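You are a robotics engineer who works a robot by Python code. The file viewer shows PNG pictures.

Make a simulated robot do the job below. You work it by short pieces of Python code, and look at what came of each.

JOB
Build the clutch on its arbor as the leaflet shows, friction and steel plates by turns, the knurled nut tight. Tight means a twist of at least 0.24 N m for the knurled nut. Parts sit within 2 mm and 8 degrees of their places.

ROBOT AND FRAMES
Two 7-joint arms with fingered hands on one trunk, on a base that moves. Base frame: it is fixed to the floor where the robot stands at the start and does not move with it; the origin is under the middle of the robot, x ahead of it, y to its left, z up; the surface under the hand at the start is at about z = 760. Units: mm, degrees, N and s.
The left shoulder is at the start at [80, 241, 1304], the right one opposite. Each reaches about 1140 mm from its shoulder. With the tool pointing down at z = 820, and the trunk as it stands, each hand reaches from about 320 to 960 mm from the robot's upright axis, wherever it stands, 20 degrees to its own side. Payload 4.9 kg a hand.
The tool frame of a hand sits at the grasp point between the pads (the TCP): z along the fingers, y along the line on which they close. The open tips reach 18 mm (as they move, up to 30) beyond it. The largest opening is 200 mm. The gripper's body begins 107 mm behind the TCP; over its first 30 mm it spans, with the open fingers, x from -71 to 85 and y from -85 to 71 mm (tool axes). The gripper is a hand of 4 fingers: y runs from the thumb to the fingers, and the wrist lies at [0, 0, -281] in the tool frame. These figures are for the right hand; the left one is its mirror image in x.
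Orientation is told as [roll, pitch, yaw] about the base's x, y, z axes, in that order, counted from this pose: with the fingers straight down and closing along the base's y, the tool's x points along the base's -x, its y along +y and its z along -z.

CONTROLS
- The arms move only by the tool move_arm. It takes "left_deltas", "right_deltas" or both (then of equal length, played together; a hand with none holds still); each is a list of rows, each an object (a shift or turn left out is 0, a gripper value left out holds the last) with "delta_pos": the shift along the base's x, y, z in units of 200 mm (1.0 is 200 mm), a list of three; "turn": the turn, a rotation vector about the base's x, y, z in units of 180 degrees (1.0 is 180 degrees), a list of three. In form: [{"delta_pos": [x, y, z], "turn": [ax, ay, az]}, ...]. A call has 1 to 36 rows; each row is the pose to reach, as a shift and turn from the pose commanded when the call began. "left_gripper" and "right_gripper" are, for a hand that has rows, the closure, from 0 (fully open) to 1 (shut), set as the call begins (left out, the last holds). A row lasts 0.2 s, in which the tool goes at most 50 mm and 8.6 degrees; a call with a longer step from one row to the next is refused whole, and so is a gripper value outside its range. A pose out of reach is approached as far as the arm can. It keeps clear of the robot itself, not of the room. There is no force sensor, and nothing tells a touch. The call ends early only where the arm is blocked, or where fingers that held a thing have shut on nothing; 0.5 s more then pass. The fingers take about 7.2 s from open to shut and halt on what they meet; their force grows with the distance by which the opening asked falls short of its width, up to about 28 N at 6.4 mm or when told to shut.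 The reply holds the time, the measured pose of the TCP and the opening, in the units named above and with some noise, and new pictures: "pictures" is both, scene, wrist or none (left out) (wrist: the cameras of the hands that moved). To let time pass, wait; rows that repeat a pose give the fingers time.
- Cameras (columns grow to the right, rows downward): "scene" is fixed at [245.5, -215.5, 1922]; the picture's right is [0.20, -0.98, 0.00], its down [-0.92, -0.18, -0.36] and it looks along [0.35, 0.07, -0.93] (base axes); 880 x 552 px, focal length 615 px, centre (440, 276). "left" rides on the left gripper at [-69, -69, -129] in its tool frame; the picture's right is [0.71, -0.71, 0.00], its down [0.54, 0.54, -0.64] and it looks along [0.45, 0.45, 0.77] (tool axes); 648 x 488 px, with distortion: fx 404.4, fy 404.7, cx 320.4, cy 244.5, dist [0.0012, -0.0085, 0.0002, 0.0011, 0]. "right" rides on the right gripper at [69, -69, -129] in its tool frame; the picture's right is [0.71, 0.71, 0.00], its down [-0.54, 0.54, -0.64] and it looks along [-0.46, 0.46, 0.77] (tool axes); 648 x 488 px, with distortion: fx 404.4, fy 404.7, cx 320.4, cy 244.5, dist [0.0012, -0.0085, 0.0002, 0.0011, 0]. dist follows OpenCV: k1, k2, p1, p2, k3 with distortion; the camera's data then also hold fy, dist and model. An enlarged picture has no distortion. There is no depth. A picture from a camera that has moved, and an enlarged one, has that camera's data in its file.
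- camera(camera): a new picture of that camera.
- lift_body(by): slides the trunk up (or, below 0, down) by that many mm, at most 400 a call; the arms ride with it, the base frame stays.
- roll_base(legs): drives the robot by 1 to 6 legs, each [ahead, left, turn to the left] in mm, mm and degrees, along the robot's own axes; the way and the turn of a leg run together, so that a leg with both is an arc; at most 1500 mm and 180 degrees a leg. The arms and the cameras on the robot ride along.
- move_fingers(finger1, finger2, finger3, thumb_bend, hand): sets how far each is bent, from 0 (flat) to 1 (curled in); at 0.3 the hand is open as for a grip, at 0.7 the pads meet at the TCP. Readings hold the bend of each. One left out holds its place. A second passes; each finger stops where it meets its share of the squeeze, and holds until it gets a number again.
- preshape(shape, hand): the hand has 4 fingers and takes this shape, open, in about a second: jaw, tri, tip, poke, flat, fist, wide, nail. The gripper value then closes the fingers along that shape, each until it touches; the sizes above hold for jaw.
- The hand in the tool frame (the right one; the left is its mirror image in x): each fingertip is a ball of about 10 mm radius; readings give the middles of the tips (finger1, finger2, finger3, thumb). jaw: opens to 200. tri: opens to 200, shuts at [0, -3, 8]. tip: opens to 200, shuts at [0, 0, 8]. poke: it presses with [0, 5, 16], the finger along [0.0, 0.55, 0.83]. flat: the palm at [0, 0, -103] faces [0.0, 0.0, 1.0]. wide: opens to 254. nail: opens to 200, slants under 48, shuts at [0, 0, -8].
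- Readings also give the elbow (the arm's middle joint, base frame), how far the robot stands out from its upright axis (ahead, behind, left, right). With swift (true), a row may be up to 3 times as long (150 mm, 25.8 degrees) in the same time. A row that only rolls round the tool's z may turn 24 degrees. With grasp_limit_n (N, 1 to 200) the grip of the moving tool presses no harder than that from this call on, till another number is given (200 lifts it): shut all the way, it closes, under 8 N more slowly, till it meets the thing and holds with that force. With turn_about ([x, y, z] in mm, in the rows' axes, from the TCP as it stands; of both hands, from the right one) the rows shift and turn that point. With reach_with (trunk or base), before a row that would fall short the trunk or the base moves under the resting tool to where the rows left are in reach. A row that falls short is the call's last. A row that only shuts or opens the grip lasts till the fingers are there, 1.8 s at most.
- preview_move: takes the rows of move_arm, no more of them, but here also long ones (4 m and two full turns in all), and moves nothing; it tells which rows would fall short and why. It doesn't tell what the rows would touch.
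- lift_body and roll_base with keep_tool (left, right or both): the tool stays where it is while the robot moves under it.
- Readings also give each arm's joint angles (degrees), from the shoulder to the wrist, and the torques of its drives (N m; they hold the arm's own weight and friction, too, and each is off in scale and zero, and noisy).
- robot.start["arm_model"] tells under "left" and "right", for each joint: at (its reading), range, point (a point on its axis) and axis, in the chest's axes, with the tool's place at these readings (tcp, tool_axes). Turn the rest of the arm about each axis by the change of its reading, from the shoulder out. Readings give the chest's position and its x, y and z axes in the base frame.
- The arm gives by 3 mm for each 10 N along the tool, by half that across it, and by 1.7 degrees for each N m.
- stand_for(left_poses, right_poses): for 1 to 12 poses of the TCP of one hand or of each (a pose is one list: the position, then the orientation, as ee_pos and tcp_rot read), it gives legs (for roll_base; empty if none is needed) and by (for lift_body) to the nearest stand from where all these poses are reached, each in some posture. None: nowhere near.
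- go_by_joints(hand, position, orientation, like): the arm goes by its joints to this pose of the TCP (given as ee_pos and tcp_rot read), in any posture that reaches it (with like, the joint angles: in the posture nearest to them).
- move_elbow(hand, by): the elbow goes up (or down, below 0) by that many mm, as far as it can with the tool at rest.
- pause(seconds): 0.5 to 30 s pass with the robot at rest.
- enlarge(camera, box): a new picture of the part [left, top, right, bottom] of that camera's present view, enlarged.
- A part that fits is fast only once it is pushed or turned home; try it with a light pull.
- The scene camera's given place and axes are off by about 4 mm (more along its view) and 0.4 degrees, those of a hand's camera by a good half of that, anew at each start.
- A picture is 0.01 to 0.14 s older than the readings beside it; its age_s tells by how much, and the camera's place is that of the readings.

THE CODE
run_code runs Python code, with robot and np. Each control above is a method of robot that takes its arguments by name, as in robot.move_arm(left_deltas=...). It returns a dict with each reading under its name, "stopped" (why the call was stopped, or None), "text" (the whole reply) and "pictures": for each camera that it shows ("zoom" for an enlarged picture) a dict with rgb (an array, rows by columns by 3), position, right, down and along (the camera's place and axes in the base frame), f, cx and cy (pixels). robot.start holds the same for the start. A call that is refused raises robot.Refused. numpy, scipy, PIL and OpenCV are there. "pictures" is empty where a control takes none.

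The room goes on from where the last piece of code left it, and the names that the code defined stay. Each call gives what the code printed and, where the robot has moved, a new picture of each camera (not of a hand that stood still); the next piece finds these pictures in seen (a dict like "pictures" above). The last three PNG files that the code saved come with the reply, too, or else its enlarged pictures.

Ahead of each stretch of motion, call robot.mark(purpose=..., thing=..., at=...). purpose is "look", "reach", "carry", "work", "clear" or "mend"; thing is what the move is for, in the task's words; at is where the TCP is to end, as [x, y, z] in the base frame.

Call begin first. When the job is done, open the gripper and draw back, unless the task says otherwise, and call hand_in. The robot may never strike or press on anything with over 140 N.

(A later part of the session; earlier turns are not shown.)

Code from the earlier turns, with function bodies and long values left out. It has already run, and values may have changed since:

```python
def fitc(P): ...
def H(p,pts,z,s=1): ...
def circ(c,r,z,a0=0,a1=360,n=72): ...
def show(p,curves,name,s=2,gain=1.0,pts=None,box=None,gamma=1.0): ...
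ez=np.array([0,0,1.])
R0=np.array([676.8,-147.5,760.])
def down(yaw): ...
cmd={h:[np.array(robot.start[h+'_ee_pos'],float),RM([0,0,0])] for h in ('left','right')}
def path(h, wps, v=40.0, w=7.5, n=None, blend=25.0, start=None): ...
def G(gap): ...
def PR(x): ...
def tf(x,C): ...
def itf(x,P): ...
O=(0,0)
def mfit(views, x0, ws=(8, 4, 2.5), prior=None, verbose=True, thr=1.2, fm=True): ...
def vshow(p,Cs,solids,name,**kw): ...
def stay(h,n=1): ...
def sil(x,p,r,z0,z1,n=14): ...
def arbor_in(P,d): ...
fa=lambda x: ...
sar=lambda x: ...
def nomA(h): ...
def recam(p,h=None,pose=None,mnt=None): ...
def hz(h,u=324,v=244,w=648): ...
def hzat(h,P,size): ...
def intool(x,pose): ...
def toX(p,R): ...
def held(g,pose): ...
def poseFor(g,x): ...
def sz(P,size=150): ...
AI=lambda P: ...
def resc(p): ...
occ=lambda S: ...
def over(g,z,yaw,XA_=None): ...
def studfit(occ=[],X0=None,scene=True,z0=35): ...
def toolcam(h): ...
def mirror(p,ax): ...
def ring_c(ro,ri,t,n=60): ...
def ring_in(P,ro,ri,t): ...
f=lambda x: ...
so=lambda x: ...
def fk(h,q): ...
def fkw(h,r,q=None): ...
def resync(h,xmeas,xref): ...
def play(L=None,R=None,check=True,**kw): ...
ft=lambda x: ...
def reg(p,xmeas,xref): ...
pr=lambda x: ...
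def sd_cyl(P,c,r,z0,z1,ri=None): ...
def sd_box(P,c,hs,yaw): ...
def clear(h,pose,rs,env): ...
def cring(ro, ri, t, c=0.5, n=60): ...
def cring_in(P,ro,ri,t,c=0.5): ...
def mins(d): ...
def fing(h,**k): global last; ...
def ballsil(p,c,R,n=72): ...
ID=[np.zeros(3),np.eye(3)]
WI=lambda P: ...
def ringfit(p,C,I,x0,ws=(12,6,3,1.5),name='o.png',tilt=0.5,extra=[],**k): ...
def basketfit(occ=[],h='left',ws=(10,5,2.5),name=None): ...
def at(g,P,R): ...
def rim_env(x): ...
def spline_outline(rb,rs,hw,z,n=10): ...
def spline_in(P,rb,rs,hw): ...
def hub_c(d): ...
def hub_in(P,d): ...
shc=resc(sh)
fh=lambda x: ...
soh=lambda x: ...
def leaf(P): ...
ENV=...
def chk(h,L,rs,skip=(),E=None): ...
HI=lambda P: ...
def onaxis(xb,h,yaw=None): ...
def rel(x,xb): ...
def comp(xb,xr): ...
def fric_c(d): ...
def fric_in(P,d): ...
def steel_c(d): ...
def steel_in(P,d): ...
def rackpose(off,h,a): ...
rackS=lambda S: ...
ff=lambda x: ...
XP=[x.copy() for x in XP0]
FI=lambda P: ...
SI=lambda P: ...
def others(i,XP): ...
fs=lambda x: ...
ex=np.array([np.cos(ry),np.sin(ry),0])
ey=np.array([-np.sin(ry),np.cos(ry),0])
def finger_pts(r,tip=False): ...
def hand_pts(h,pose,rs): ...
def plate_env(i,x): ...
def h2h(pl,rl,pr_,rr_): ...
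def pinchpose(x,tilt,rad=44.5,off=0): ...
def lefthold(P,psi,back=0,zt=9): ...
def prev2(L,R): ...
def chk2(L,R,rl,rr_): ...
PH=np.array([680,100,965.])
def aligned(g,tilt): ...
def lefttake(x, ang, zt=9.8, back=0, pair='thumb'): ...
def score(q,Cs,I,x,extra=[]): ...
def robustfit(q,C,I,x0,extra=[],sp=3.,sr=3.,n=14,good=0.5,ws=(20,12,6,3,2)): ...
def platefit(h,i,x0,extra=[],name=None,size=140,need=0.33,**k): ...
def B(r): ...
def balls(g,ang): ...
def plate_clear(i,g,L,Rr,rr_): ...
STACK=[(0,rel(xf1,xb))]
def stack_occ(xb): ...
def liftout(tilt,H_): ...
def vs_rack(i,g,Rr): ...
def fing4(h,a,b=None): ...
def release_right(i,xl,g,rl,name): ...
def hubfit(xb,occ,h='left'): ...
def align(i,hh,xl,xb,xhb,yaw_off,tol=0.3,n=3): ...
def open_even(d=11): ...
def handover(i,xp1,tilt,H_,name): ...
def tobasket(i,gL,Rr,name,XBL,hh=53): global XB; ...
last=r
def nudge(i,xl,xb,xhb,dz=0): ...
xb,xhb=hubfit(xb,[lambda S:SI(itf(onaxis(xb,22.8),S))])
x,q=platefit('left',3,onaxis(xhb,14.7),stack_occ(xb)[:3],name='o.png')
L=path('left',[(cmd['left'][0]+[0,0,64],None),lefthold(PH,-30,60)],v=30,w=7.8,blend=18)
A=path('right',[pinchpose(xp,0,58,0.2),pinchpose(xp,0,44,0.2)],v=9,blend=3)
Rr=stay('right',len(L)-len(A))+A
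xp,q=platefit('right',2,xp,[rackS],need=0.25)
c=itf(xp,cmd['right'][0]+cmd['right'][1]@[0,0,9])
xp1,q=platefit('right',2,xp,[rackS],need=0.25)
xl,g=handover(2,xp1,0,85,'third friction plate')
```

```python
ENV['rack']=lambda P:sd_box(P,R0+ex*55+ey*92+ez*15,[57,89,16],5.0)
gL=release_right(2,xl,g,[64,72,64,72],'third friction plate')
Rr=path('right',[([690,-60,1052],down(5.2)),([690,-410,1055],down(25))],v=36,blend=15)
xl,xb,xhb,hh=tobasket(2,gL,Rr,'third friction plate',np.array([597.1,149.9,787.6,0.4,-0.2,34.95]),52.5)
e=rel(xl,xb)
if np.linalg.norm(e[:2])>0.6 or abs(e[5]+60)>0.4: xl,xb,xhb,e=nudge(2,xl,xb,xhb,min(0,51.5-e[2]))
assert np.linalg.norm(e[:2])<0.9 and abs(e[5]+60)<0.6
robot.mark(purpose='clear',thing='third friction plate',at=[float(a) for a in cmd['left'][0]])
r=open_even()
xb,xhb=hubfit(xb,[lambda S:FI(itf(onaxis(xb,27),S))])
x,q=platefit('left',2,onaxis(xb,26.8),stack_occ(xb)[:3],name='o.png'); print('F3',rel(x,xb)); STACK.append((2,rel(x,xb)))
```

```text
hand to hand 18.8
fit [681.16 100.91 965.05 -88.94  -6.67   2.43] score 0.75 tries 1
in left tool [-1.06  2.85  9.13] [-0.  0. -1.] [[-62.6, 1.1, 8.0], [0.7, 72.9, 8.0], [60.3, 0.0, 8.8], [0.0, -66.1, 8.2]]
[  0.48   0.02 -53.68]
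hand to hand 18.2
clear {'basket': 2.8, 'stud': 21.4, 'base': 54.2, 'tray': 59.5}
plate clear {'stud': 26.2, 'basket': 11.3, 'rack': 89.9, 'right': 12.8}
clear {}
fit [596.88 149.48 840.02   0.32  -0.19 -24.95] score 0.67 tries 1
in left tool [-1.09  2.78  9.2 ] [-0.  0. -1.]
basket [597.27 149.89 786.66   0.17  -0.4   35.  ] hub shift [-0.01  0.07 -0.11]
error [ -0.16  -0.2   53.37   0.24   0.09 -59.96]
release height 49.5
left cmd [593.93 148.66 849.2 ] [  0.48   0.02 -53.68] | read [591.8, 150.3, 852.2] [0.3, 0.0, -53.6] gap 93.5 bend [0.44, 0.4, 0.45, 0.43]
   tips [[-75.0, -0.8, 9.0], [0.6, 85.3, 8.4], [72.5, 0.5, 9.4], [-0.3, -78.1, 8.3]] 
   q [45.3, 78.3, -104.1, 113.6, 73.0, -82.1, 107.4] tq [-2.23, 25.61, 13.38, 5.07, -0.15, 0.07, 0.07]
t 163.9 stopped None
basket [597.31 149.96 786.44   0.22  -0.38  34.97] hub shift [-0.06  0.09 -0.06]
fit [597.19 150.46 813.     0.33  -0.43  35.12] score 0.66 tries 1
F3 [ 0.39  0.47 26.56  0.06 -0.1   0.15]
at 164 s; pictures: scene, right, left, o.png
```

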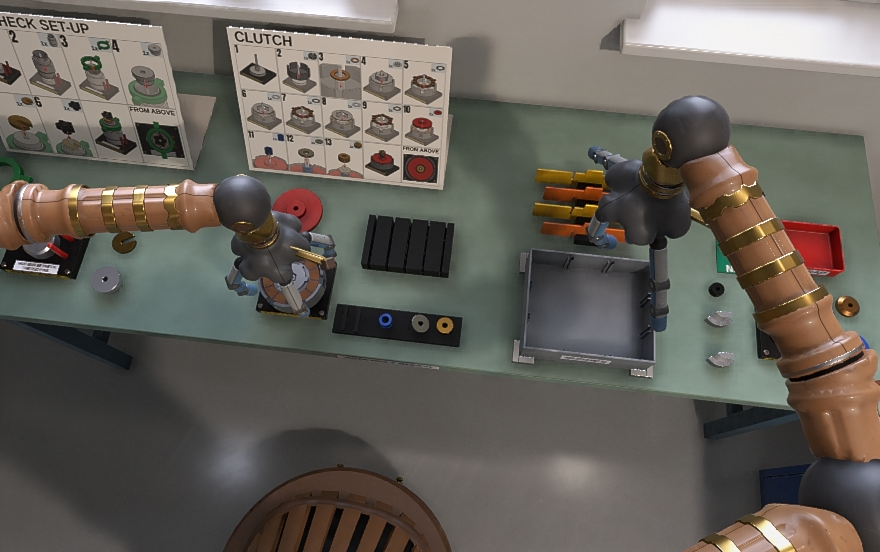

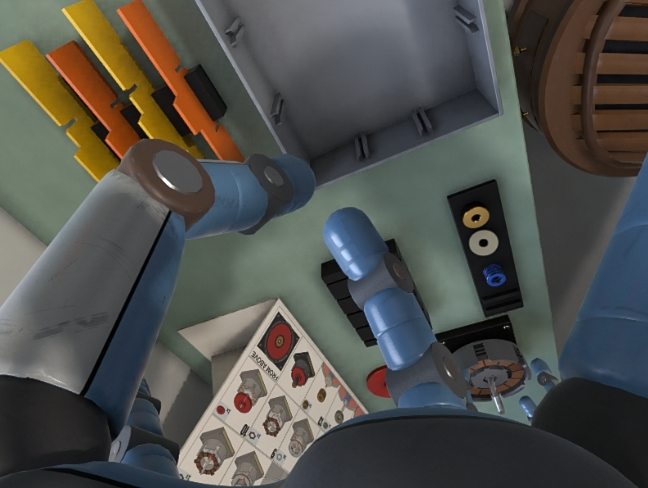

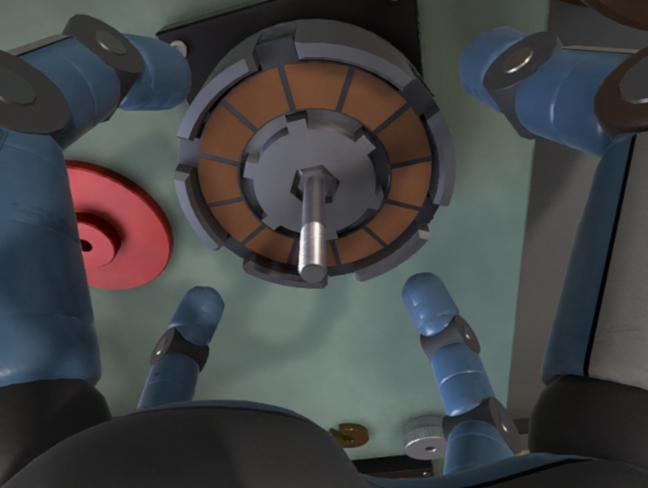

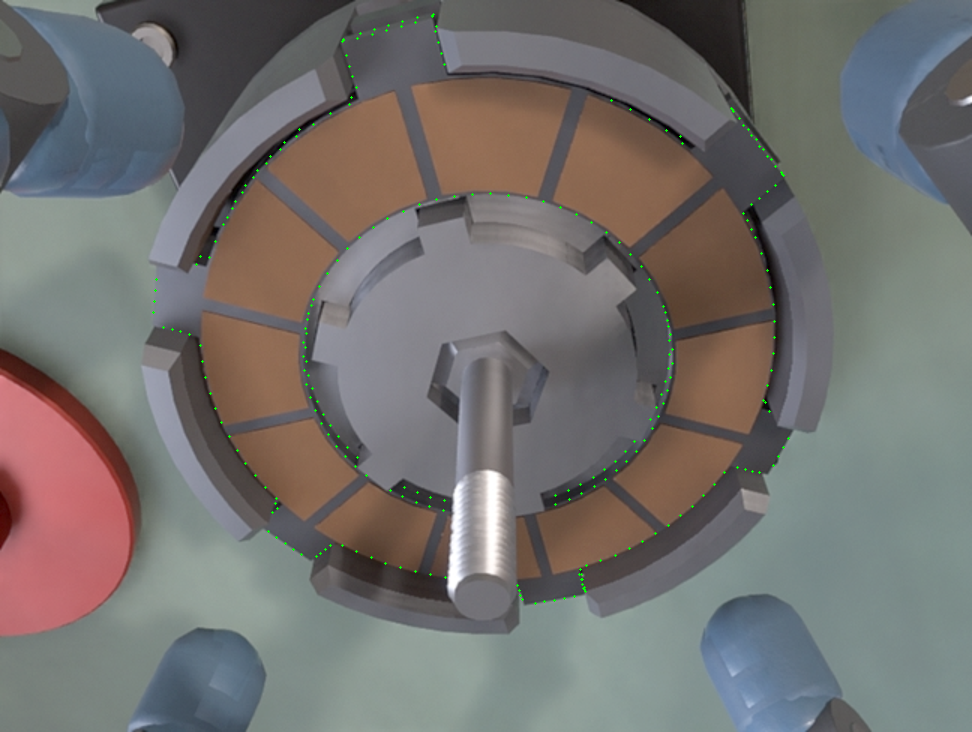

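```python
show(hz('right',487,368,100),[],'o2.png',gamma=.6,s=1.5)
rq=hz('left',120,225,190); rqr=reg(rq,xb,np.array([597.7,150.4,788.2,0.12,-0.08,35.02]))
def red_c(d):
    Ro,t,rb,Hb,ri,c=d
    return [circ(O,Ro-c,t,0,356,90),circ(O,Ro,t-c,0,356,90),circ(O,Ro,c,0,356,90),circ(O,rb-c,Hb,0,354,60),circ(O,rb,Hb-c,0,354,60),circ(O,rb,t,0,354,60),circ(O,ri+c,Hb,0,350,36),circ(O,ri,Hb-c,0,350,36)]
def red_in(P,d):
    Ro,t,rb,Hb,ri,c=d; return cring_in(P,Ro,ri,t,c)|cring_in(P,rb,ri,Hb,c)
fr=lambda x:[tf(x,C) for C in red_c(x[6:])]; sor=lambda x:[lambda S:red_in(itf(x,S),x[6:])]
c=fitc(H(shc,[(600,282),(660,228),(715,278),(655,333)],778))[0]; print(c)
xr=mfit([(shc,fr,sor)],[*c,758.5,0,0,0,53,8,20,20,5.5,.8],ws=(6,4,2),prior=lambda x:[(x[2]-758.5)*20,x[3]*30,x[4]*30,x[5]*30,(x[11]-.8)*20],fm=False)
vshow(rqr,fr(xr),sor(xr),'o.png',s=2,gamma=.7)
```

```text
[759.31 197.85]
fit [760.58 198.92 758.5   -0.01   0.01  -0.    52.93   7.31  18.99  18.51   5.46   0.  ] n 447 med 0.13 
  sd [0.03 0.02 0.01 0.01 0.02 0.01 0.01 0.06 0.01 0.06 0.02 0.01]
at 164 s; pictures: o2.png, o.png
```

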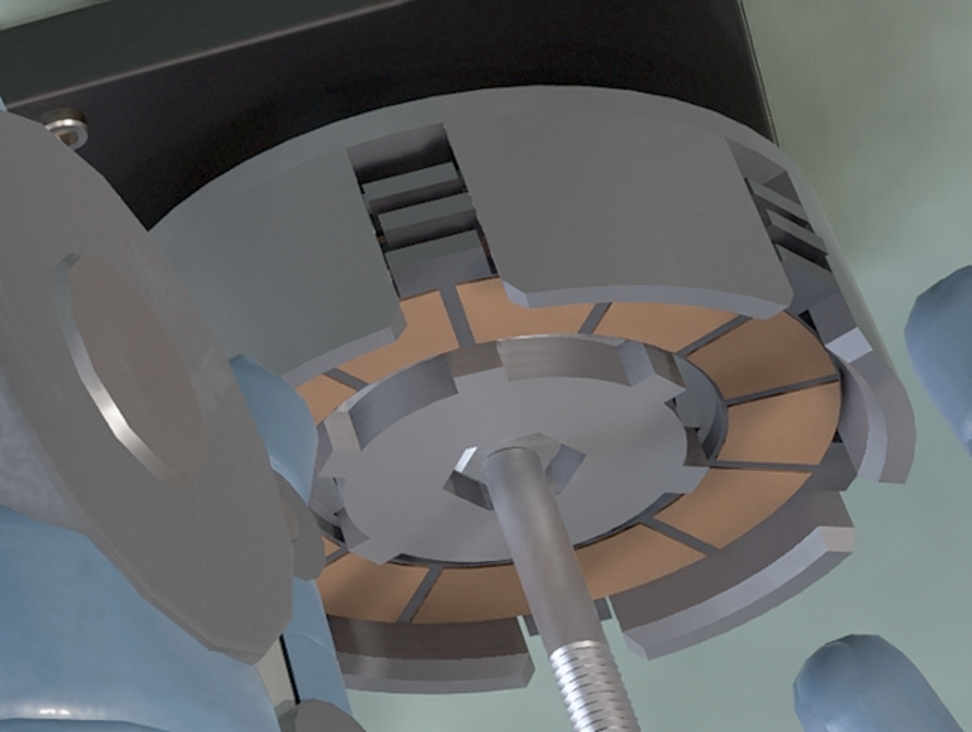

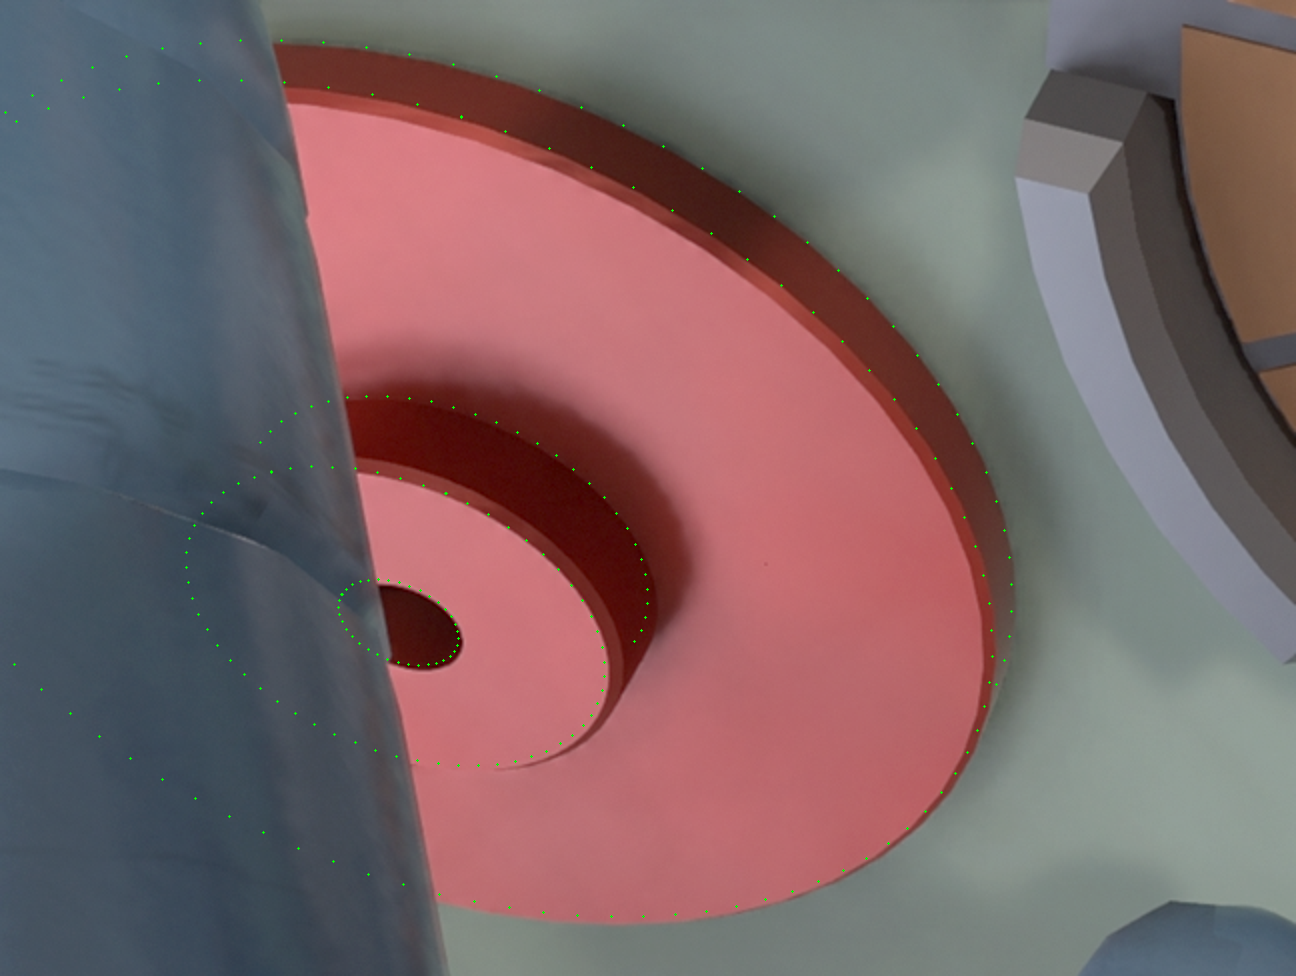

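```python
def red_c(d):
    Ro,t,rb,Hb,ri,c=d
    return [circ(O,Ro-c,t,0,356,90),circ(O,Ro,t-c,0,356,90),circ(O,Ro,0,0,356,90),circ(O,rb-c,Hb,0,354,60),circ(O,rb,Hb-c,0,354,60),circ(O,rb,t,0,354,60),circ(O,ri,Hb,0,350,36)]
def red_in(P,d):
    Ro,t,rb,Hb,ri,c=d; r=np.hypot(P[...,0],P[...,1]); z=P[...,2]; e=.04
    return (r>ri+e)&(z>e)&(((r<Ro-e)&(z<t-e)&(Ro-r+t-z>c+e))|((r<rb-e)&(z<Hb-e)&(rb-r+Hb-z>c+e)))
pr_=np.array([760,198.8,786.])
L=path('left',[(cmd['left'][0]+[0,0,64],None),([690,178,912],None),(pr_+[0,0,85],down(-54)),(pr_+[0,0,20],None)],v=22,blend=15)
assert chk('left',L[:3],[72]*4)>3 and chk('left',L[2:9],[55]*4)>5 and chk('left',L[6:],[33]*4)>5 and chk('left',L[6:],[60]*4)>5
robot.mark(purpose='reach',thing='red pressure plate',at=[float(a) for a in pr_])
r=play(L=L,lg=G(46),grasp_limit_n=20)
q=hzat('left',[760,198.8,765],125)
xr=mfit([(q,fr,sor)],[760,198.6,757,0.2,-0.3,0,53,9,20,19,5.5,1],ws=(12,6,3),prior=lambda x:np.r_[x[5]*30,(x[6:]-[53,9,20,19,5.5,1])*100],fm=True)
x_=xr.copy()
fr2=lambda x:fr(np.r_[x[:5],0,53,x[5],20,x[6],x[7],1]); sor2=lambda x:sor(np.r_[x[:5],0,53,x[5],20,x[6],x[7],1])
x2=mfit([(q,fr2,sor2)],np.r_[x_[:5],9,19,5.5],ws=(3,2,1.5))
vshow(q,fr2(x2),sor2(x2),'o.png',s=2,gamma=.7)
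```

```text
clear {'basket': 14.9, 'stud': 53.3}
clear {'basket': 54.5, 'stud': 17.2}
clear {'basket': 34.5, 'stud': 30.6, 'table': 27.4, 'base': 57.6, 'leaf': 35.1, 'red': 9.3}
clear {'basket': 23.6, 'stud': 19.9, 'table': 27.4, 'base': 43.9, 'leaf': 21.3, 'red': 18.7}
left cmd [760.  198.8 806. ] [  0.   0. -54.] | read [758.3, 202.6, 808.8] [-0.2, 0.0, -54.1] gap 45.5 bend [0.61, 0.61, 0.61, 0.61]
   tips [[-32.7, -0.2, 7.7], [0.2, 32.6, 8.0], [31.8, -0.4, 9.1], [-0.1, -33.4, 7.4]] 
   q [37.0, 75.9, -100.3, 81.2, 77.3, -77.7, 82.8] tq [-1.23, 31.98, 13.32, 4.4, -0.13, 0.11, 0.1]
t 167.4 stopped None
fit [758.78 197.43 756.7    0.14  -0.3    0.    53.     9.    20.    19.     5.5    1.  ] n 313 med 0.25 
  sd [0.02 0.03 0.05 0.04 0.07 0.01 0.   0.   0.   0.   0.   0.  ]
fit [758.77 197.44 757.04   0.2   -0.28   8.56  18.73   5.49] n 287 med 0.2 
  sd [0.02 0.03 0.13 0.05 0.05 0.09 0.11 0.01]
at 167 s; pictures: scene, left, o.png
```

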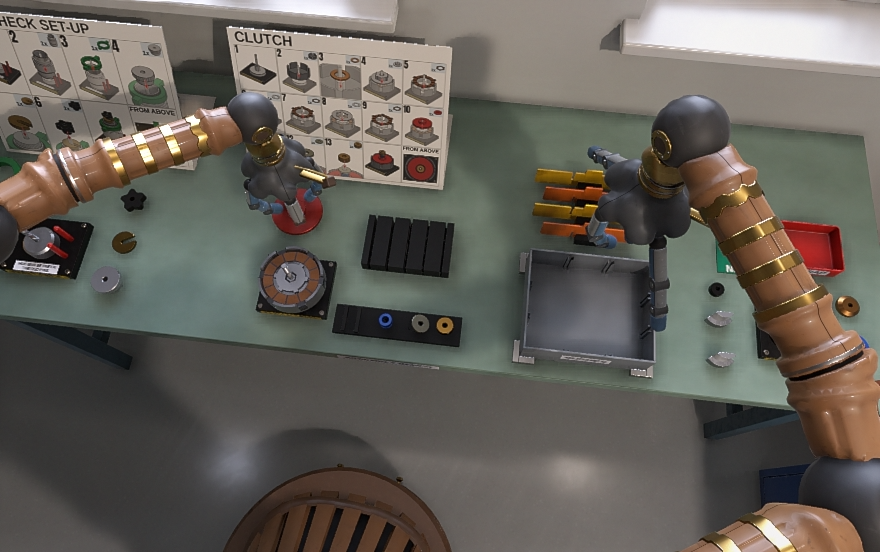

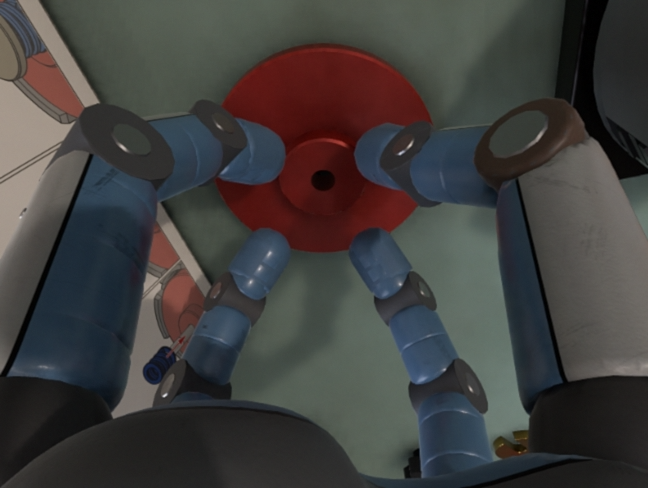

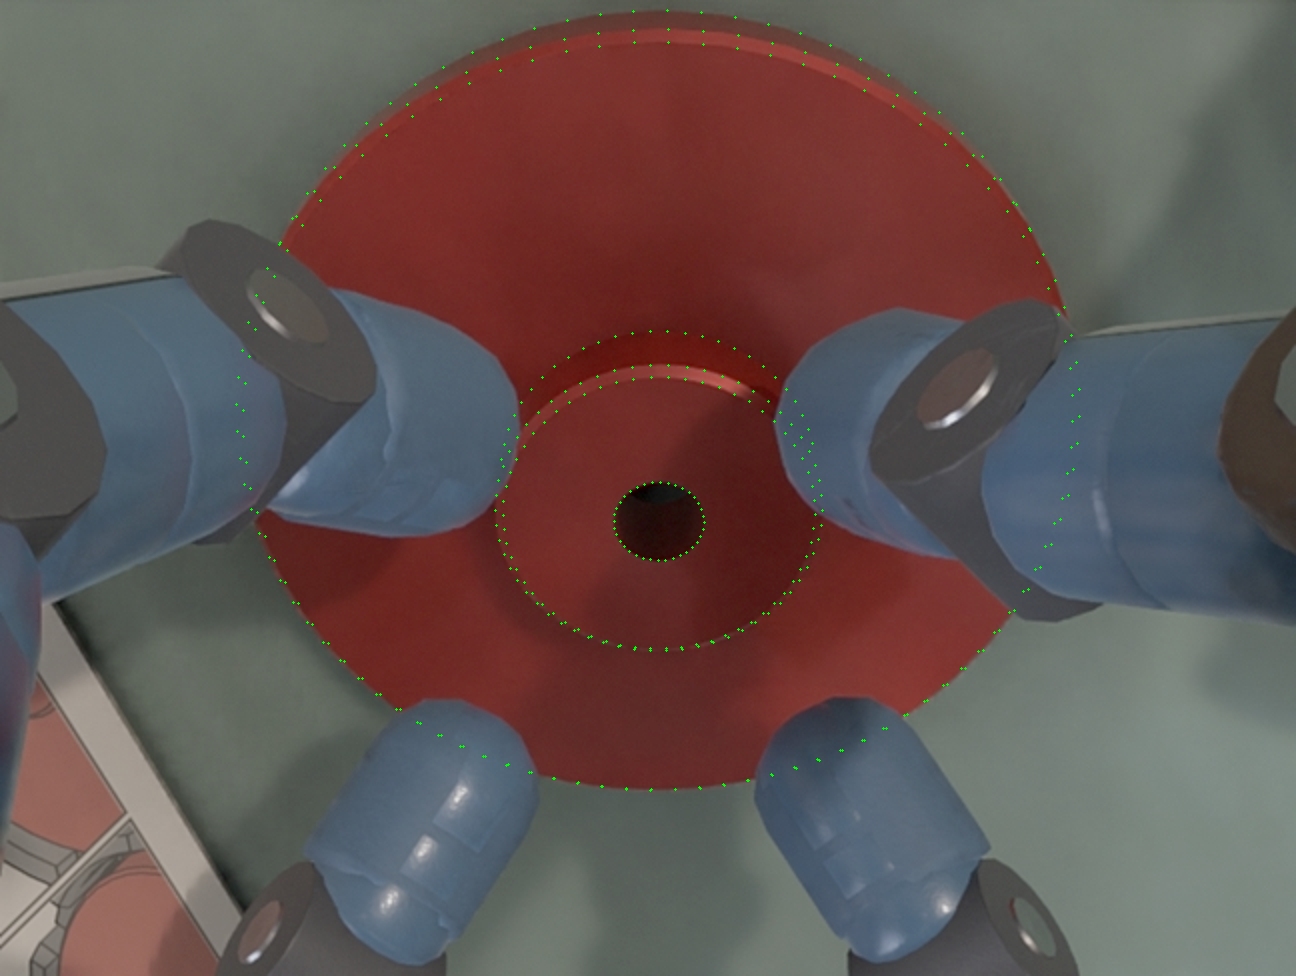

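```python
DR=[53,8.9,20,19,5.5,1]; RC=red_c(DR); RI=lambda P:red_in(P,DR)
xr=np.r_[x2[:2],756.72,x2[3:5],0]
R_=down(-54); pr_=np.r_[xr[:2],765.62]-R_@[-1.0,-0.2,19.5]
r=play(L=path('left',[(pr_+[0,0,10],R_),(pr_,R_)],v=7,blend=2))
def roundfit(C,I,x0,zc_,size,extra=[],name=None,h='left',ws=(12,6,3,1.5),**k):
    q=hzat(h,tf(x0,np.array([0,0,float(zc_)])),size)
    x=ringfit(q,C,I,x0,ws=ws,name=name,extra=extra,verbose=False,**k); s=score(q,C,I,x,extra); print('round',x,'score',round(s,2)); return x
xr1=roundfit(RC,RI,xr,10,125); print(intool(xr1,cmd['left'])[0])
r=play(L=stay('left'),lg=G(30))
xr2=roundfit(RC,RI,xr1,10,125,name='o.png'); gRd=intool(xr2,cmd['left']); print(gRd[0])
```

```text
left cmd [758.34 198.37 785.12] [  0.   0. -54.] | read [756.4, 201.4, 788.2] [-0.2, -0.1, -54.1] gap 45.9 bend [0.61, 0.61, 0.61, 0.61]
   tips [[-32.7, -0.2, 7.7], [0.2, 32.6, 8.0], [31.8, -0.4, 9.1], [-0.1, -33.4, 7.4]] 
   q [36.7, 74.9, -101.7, 80.2, 76.8, -75.9, 82.6] tq [-1.28, 29.23, 11.34, 3.81, -0.18, 0.02, 0.07]
t 168.6 stopped None
round [759.37 198.01 755.42   0.3   -0.23   0.  ] score 0.61
[-0.9   0.62 29.7 ]
left cmd [758.34 198.37 785.12] [  0.   0. -54.] | read [755.6, 200.7, 787.2] [-0.1, -0.1, -54.1] gap 37.5 bend [0.64, 0.63, 0.64, 0.63]
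   tips [[-25.7, -0.9, 7.6], [-0.6, 28.1, 7.1], [26.2, -1.5, 6.9], [0.1, -24.8, 6.7]] 
   q [36.7, 74.9, -101.8, 80.3, 76.7, -75.9, 82.7] tq [-1.74, 30.96, 12.34, 4.0, -0.26, -0.01, 0.02]
t 169.8 stopped None
round [759.58 198.21 756.11   0.28  -0.15   0.  ] score 0.5
[-0.86  0.91 29.01]
at 170 s; pictures: scene, left, o.png
```

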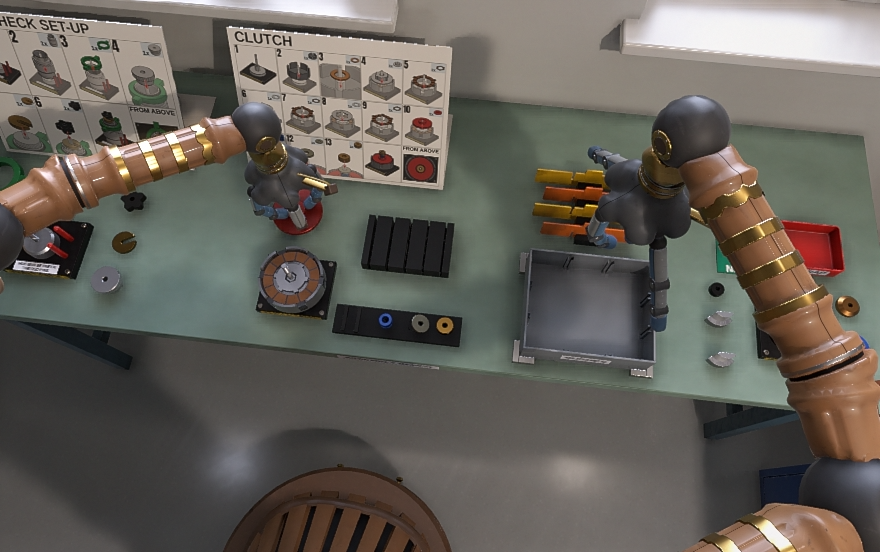

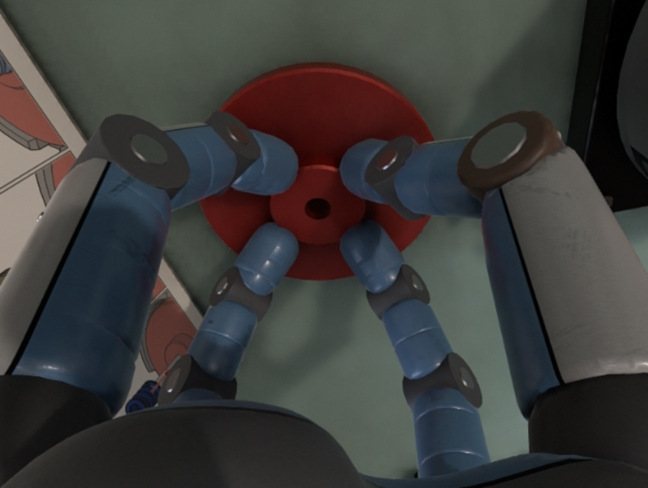

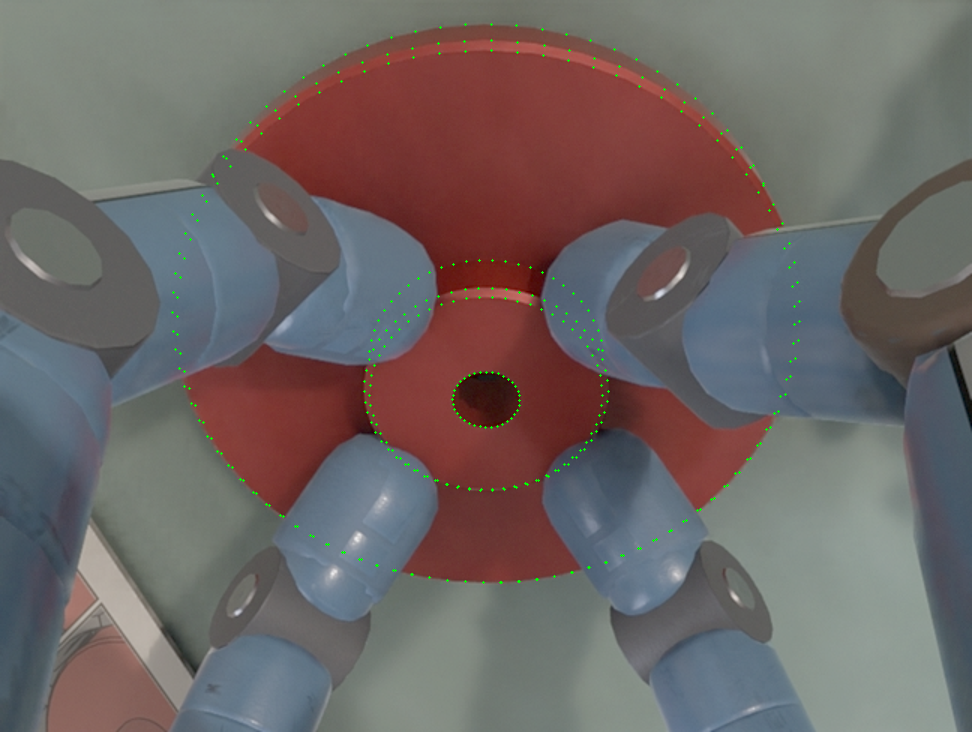

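```python
robot.mark(purpose='carry',thing='red pressure plate',at=[597,150,845])
p0=cmd['left'][0].copy()
r=play(L=[(p0+[0,0,d],cmd['left'][1]) for d in (2,6,10,12)])
xr3=roundfit(RC,RI,held(gRd,cmd['left']),10,125,name='o.png'); g=intool(xr3,cmd['left']); print(g[0],g[1][:,2])
```

```text
left cmd [758.34 198.37 797.12] [  0.   0. -54.] | read [757.0, 200.8, 798.1] [-0.1, -0.1, -54.1] gap 36.4 bend [0.66, 0.66, 0.66, 0.64]
   tips [[-22.0, -1.2, 5.3], [0.8, 21.8, 5.6], [22.6, -1.3, 5.7], [-0.1, -19.9, 3.4]] 
   q [37.0, 75.5, -101.2, 81.1, 76.9, -76.7, 83.0] tq [-1.54, 33.3, 14.3, 4.51, -0.05, -0.04, 0.0]
t 171.0 stopped None
round [758.35 198.13 766.66   5.24  -0.95  -0.  ] score 0.2
[-0.2  -0.13 30.46] [-0.06 -0.07 -1.  ]
at 171 s; pictures: scene, left, o.png
```

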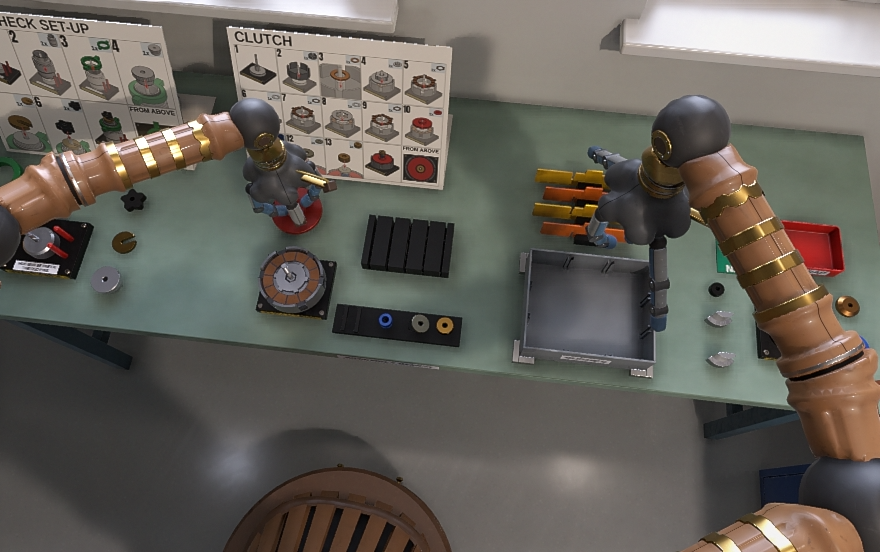

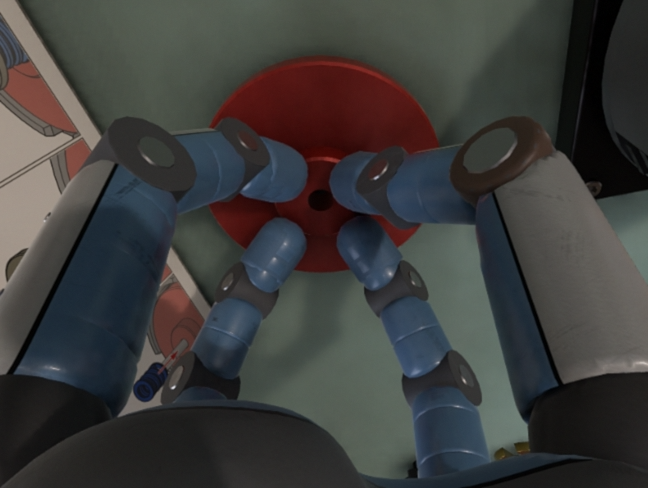

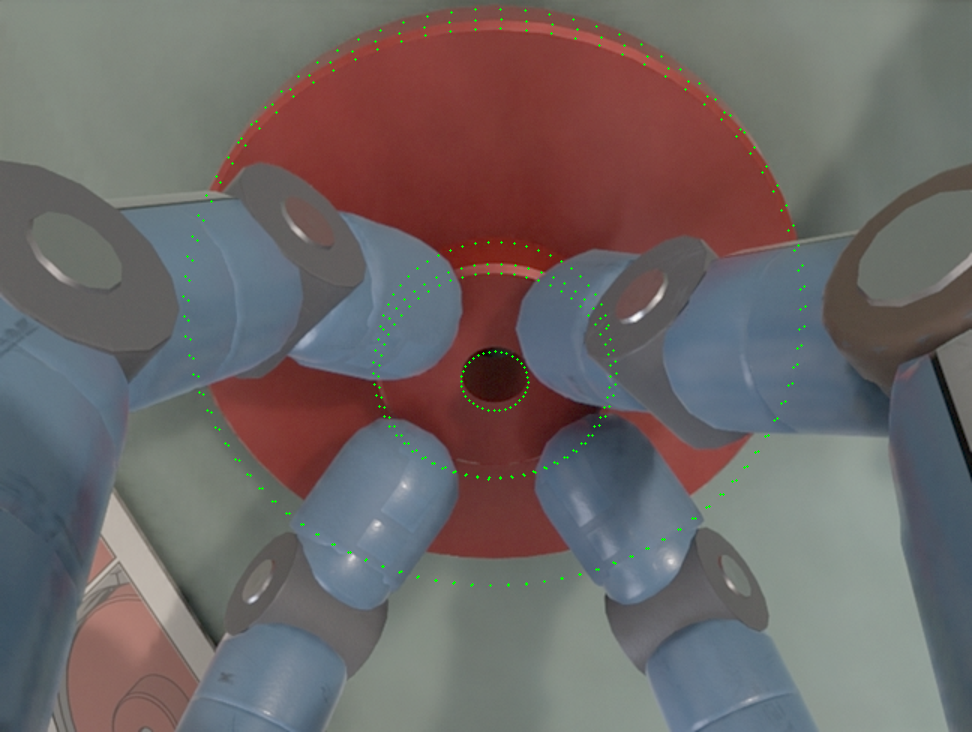

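```python
xr3=roundfit(RC,RI,np.r_[xr2[:2],757,xr2[3:]],10,125)
robot.mark(purpose='mend',thing='red pressure plate',at=[758.5,198.5,783])
R_=down(-54); pr_=np.r_[xr3[:2],765.3]-R_@[-0.9,-0.1,17.5]; print(pr_)
r=play(L=stay('left',2)+path('left',[(pr_+[0,0,8],R_),(pr_,R_)],v=5,blend=2),lg=G(44),grasp_limit_n=28)
xr4=roundfit(RC,RI,xr3,10,125); g=intool(xr4,cmd['left']); print(g[0],'face rel',g[0][2]-8.9-np.array(last['left_fingertips'])[:,2])
show(hzat('right',xr4[:3]+[0,0,20],110),[],'o2.png',gamma=.7,s=1.5)
show(sz(xr4[:3]+[0,0,20],110),[],'o3.png',gamma=.7,s=1.2)
```

```text
round [758.23 197.48 763.12   0.25  -0.15   0.  ] score 0.47
[757.79 198.27 782.8 ]
left cmd [757.79 198.27 782.8 ] [  0.   0. -54.] | read [756.5, 199.6, 787.0] [-0.2, -0.1, -54.1] gap 45.1 bend [0.61, 0.61, 0.61, 0.61]
   tips [[-32.0, 0.2, 8.2], [-0.5, 32.6, 7.7], [31.8, 0.1, 7.8], [0.2, -32.7, 7.9]] 
   q [36.7, 74.5, -101.3, 80.1, 76.3, -76.3, 82.5] tq [-2.39, 28.1, 9.67, 2.67, -0.28, 0.13, 0.11]
t 173.3 stopped None
round [757.62 199.14 758.28   8.42  -0.11  -0.  ] score 0.24
[ 0.8   0.38 24.52] face rel [7.42 7.92 7.82 7.72]
at 173 s; pictures: scene, left, o2.png, o3.png
```

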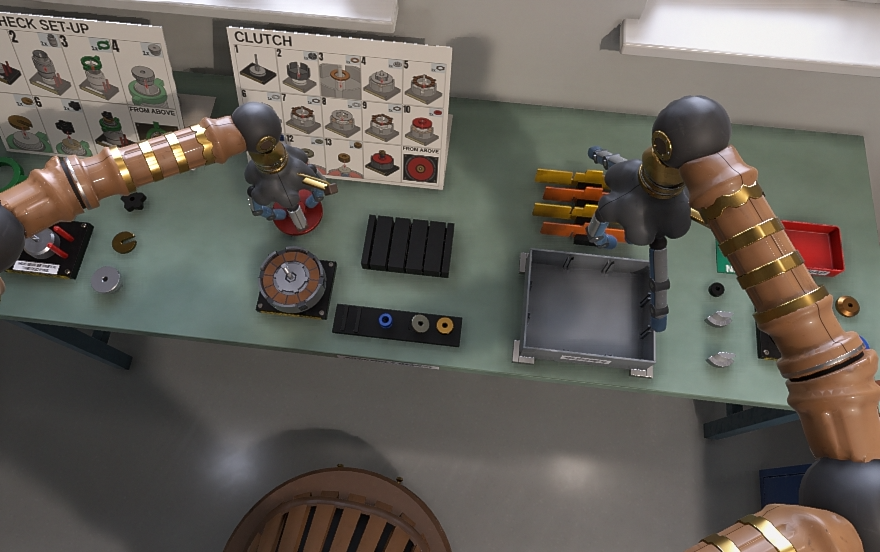

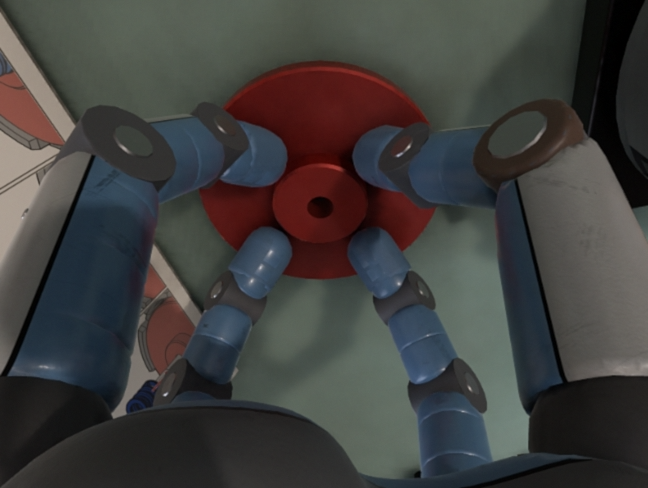

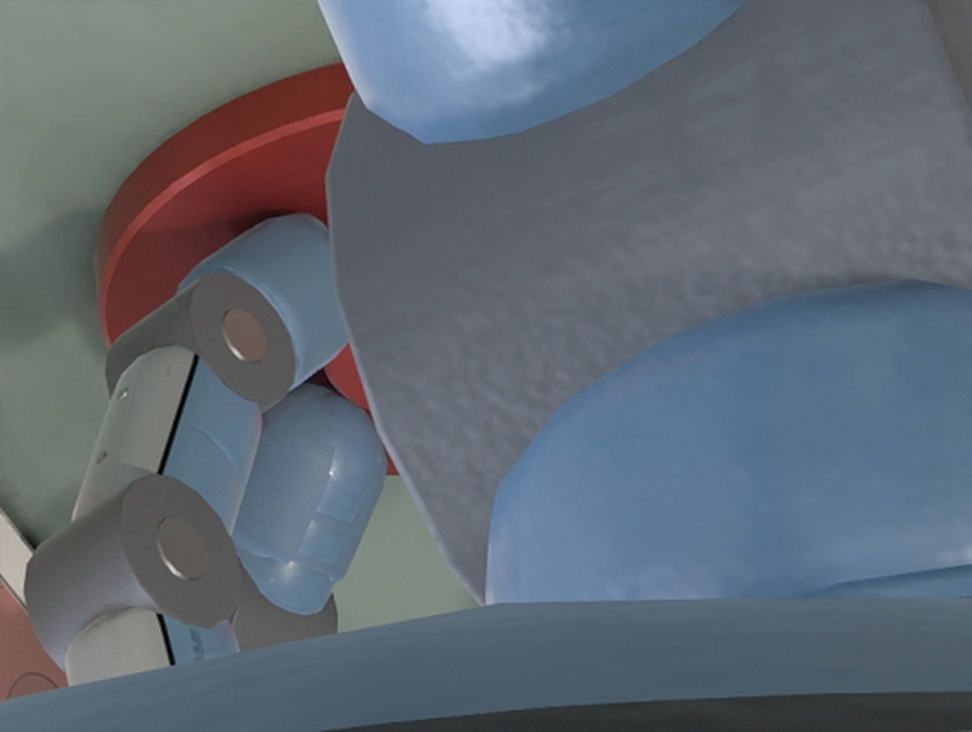

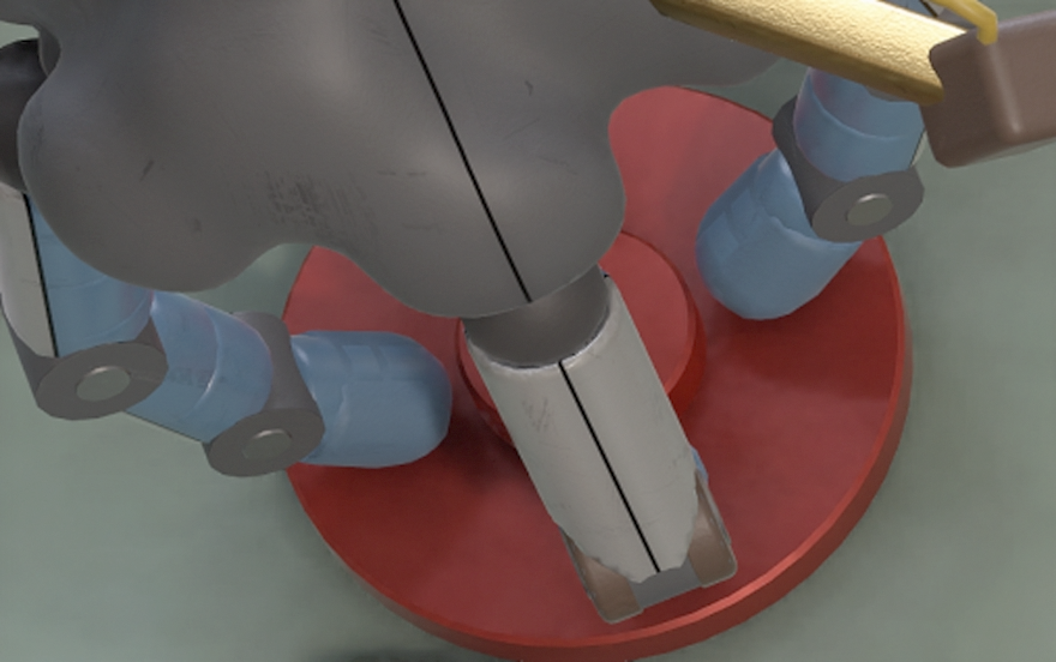

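```python
xr4=roundfit(RC,RI,np.r_[758.3,197.6,753.5,.25,-.15,0],10,125); g=intool(xr4,cmd['left']); print(g[0],'face rel',g[0][2]-8.9-np.array(last['left_fingertips'])[:,2])
r=fing4('left',22.5)
xr5=roundfit(RC,RI,xr4,10,125,name='o.png'); g=intool(xr5,cmd['left']); print(g[0],'face rel',g[0][2]-8.9-np.array(last['left_fingertips'])[:,2])
```

```text
round [757.96 197.91 753.39   0.28  -0.22   0.  ] score 0.6
[-0.39 -0.07 29.41] face rel [12.31 12.81 12.71 12.61]
left cmd [757.79 198.27 782.8 ] [  0.   0. -54.] | read [758.6, 202.3, 790.4] [0.5, 0.0, -54.0] gap 24.9 bend [0.62, 0.63, 0.62, 0.61]
   tips [[-27.8, -0.5, 9.1], [-0.8, 25.1, 10.9], [27.2, -2.8, 8.9], [-0.5, -30.7, 8.4]] 
   q [36.7, 74.8, -101.4, 80.4, 75.9, -76.4, 82.9] tq [-4.17, 23.43, 7.28, 4.32, 0.89, 0.42, 0.03]
t 174.6 stopped None
round [756.56 196.06 750.95   1.15  -1.83   0.  ] score 0.32
[-1.07 -2.29 31.85] face rel [13.85 12.05 14.05 14.55]
at 175 s; pictures: scene, left, o.png
```

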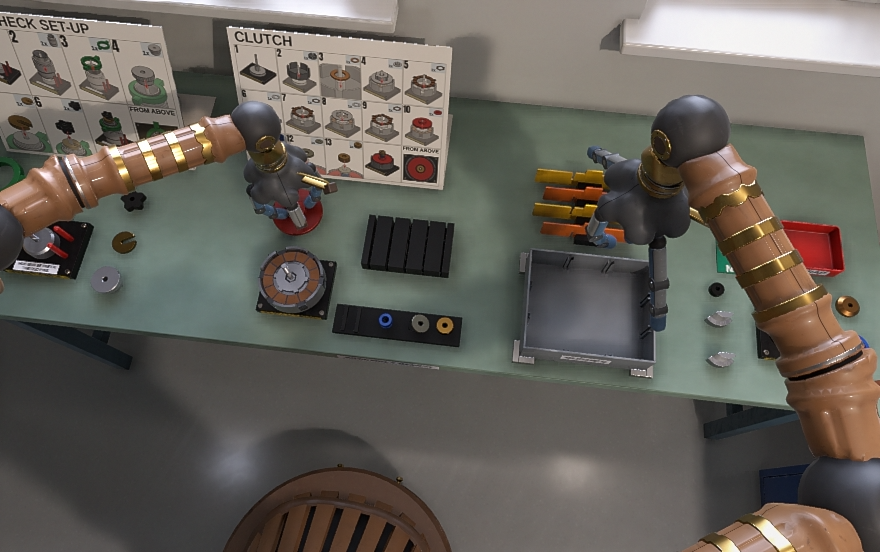

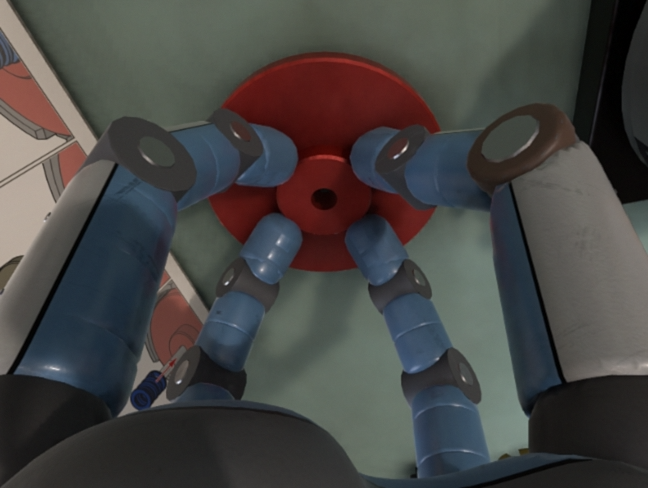

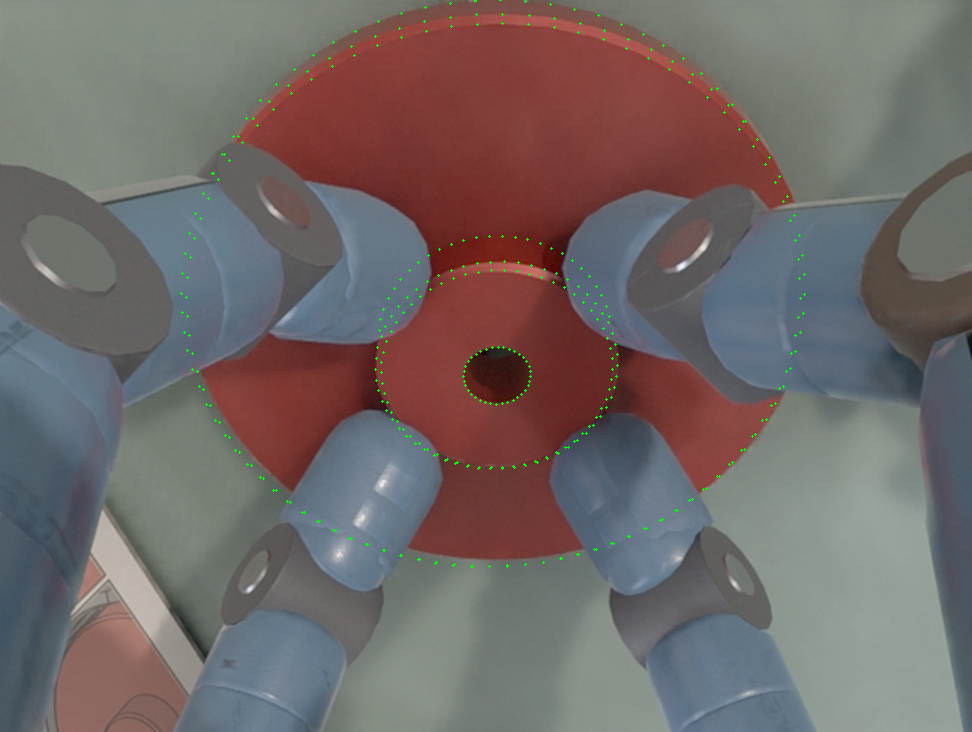

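```python
xr5=roundfit(RC,RI,np.r_[756.5,195.5,749.5,-.3,-.4,0],10,125,ws=(6,3,1.5)); g=intool(xr5,cmd['left']); print(g[0],'face rel',g[0][2]-8.9-np.array(last['left_fingertips'])[:,2])
fz=recam(hz('left',324,200,200),'left',ID)
show(fz,[ballsil(fz,np.array(t)+[-.9,-.3,0],10) for t in last['left_fingertips']],'o.png',s=2,gamma=.6)
show(sz([760,199,778],100),[],'o3.png',gamma=.7,s=1.2)
```

```text
round [755.86 195.72 750.64  -0.13   0.29  -0.  ] score 0.53
[-0.93 -3.06 32.16] face rel [14.16 12.36 14.36 14.86]
at 175 s; pictures: o.png, o3.png
```

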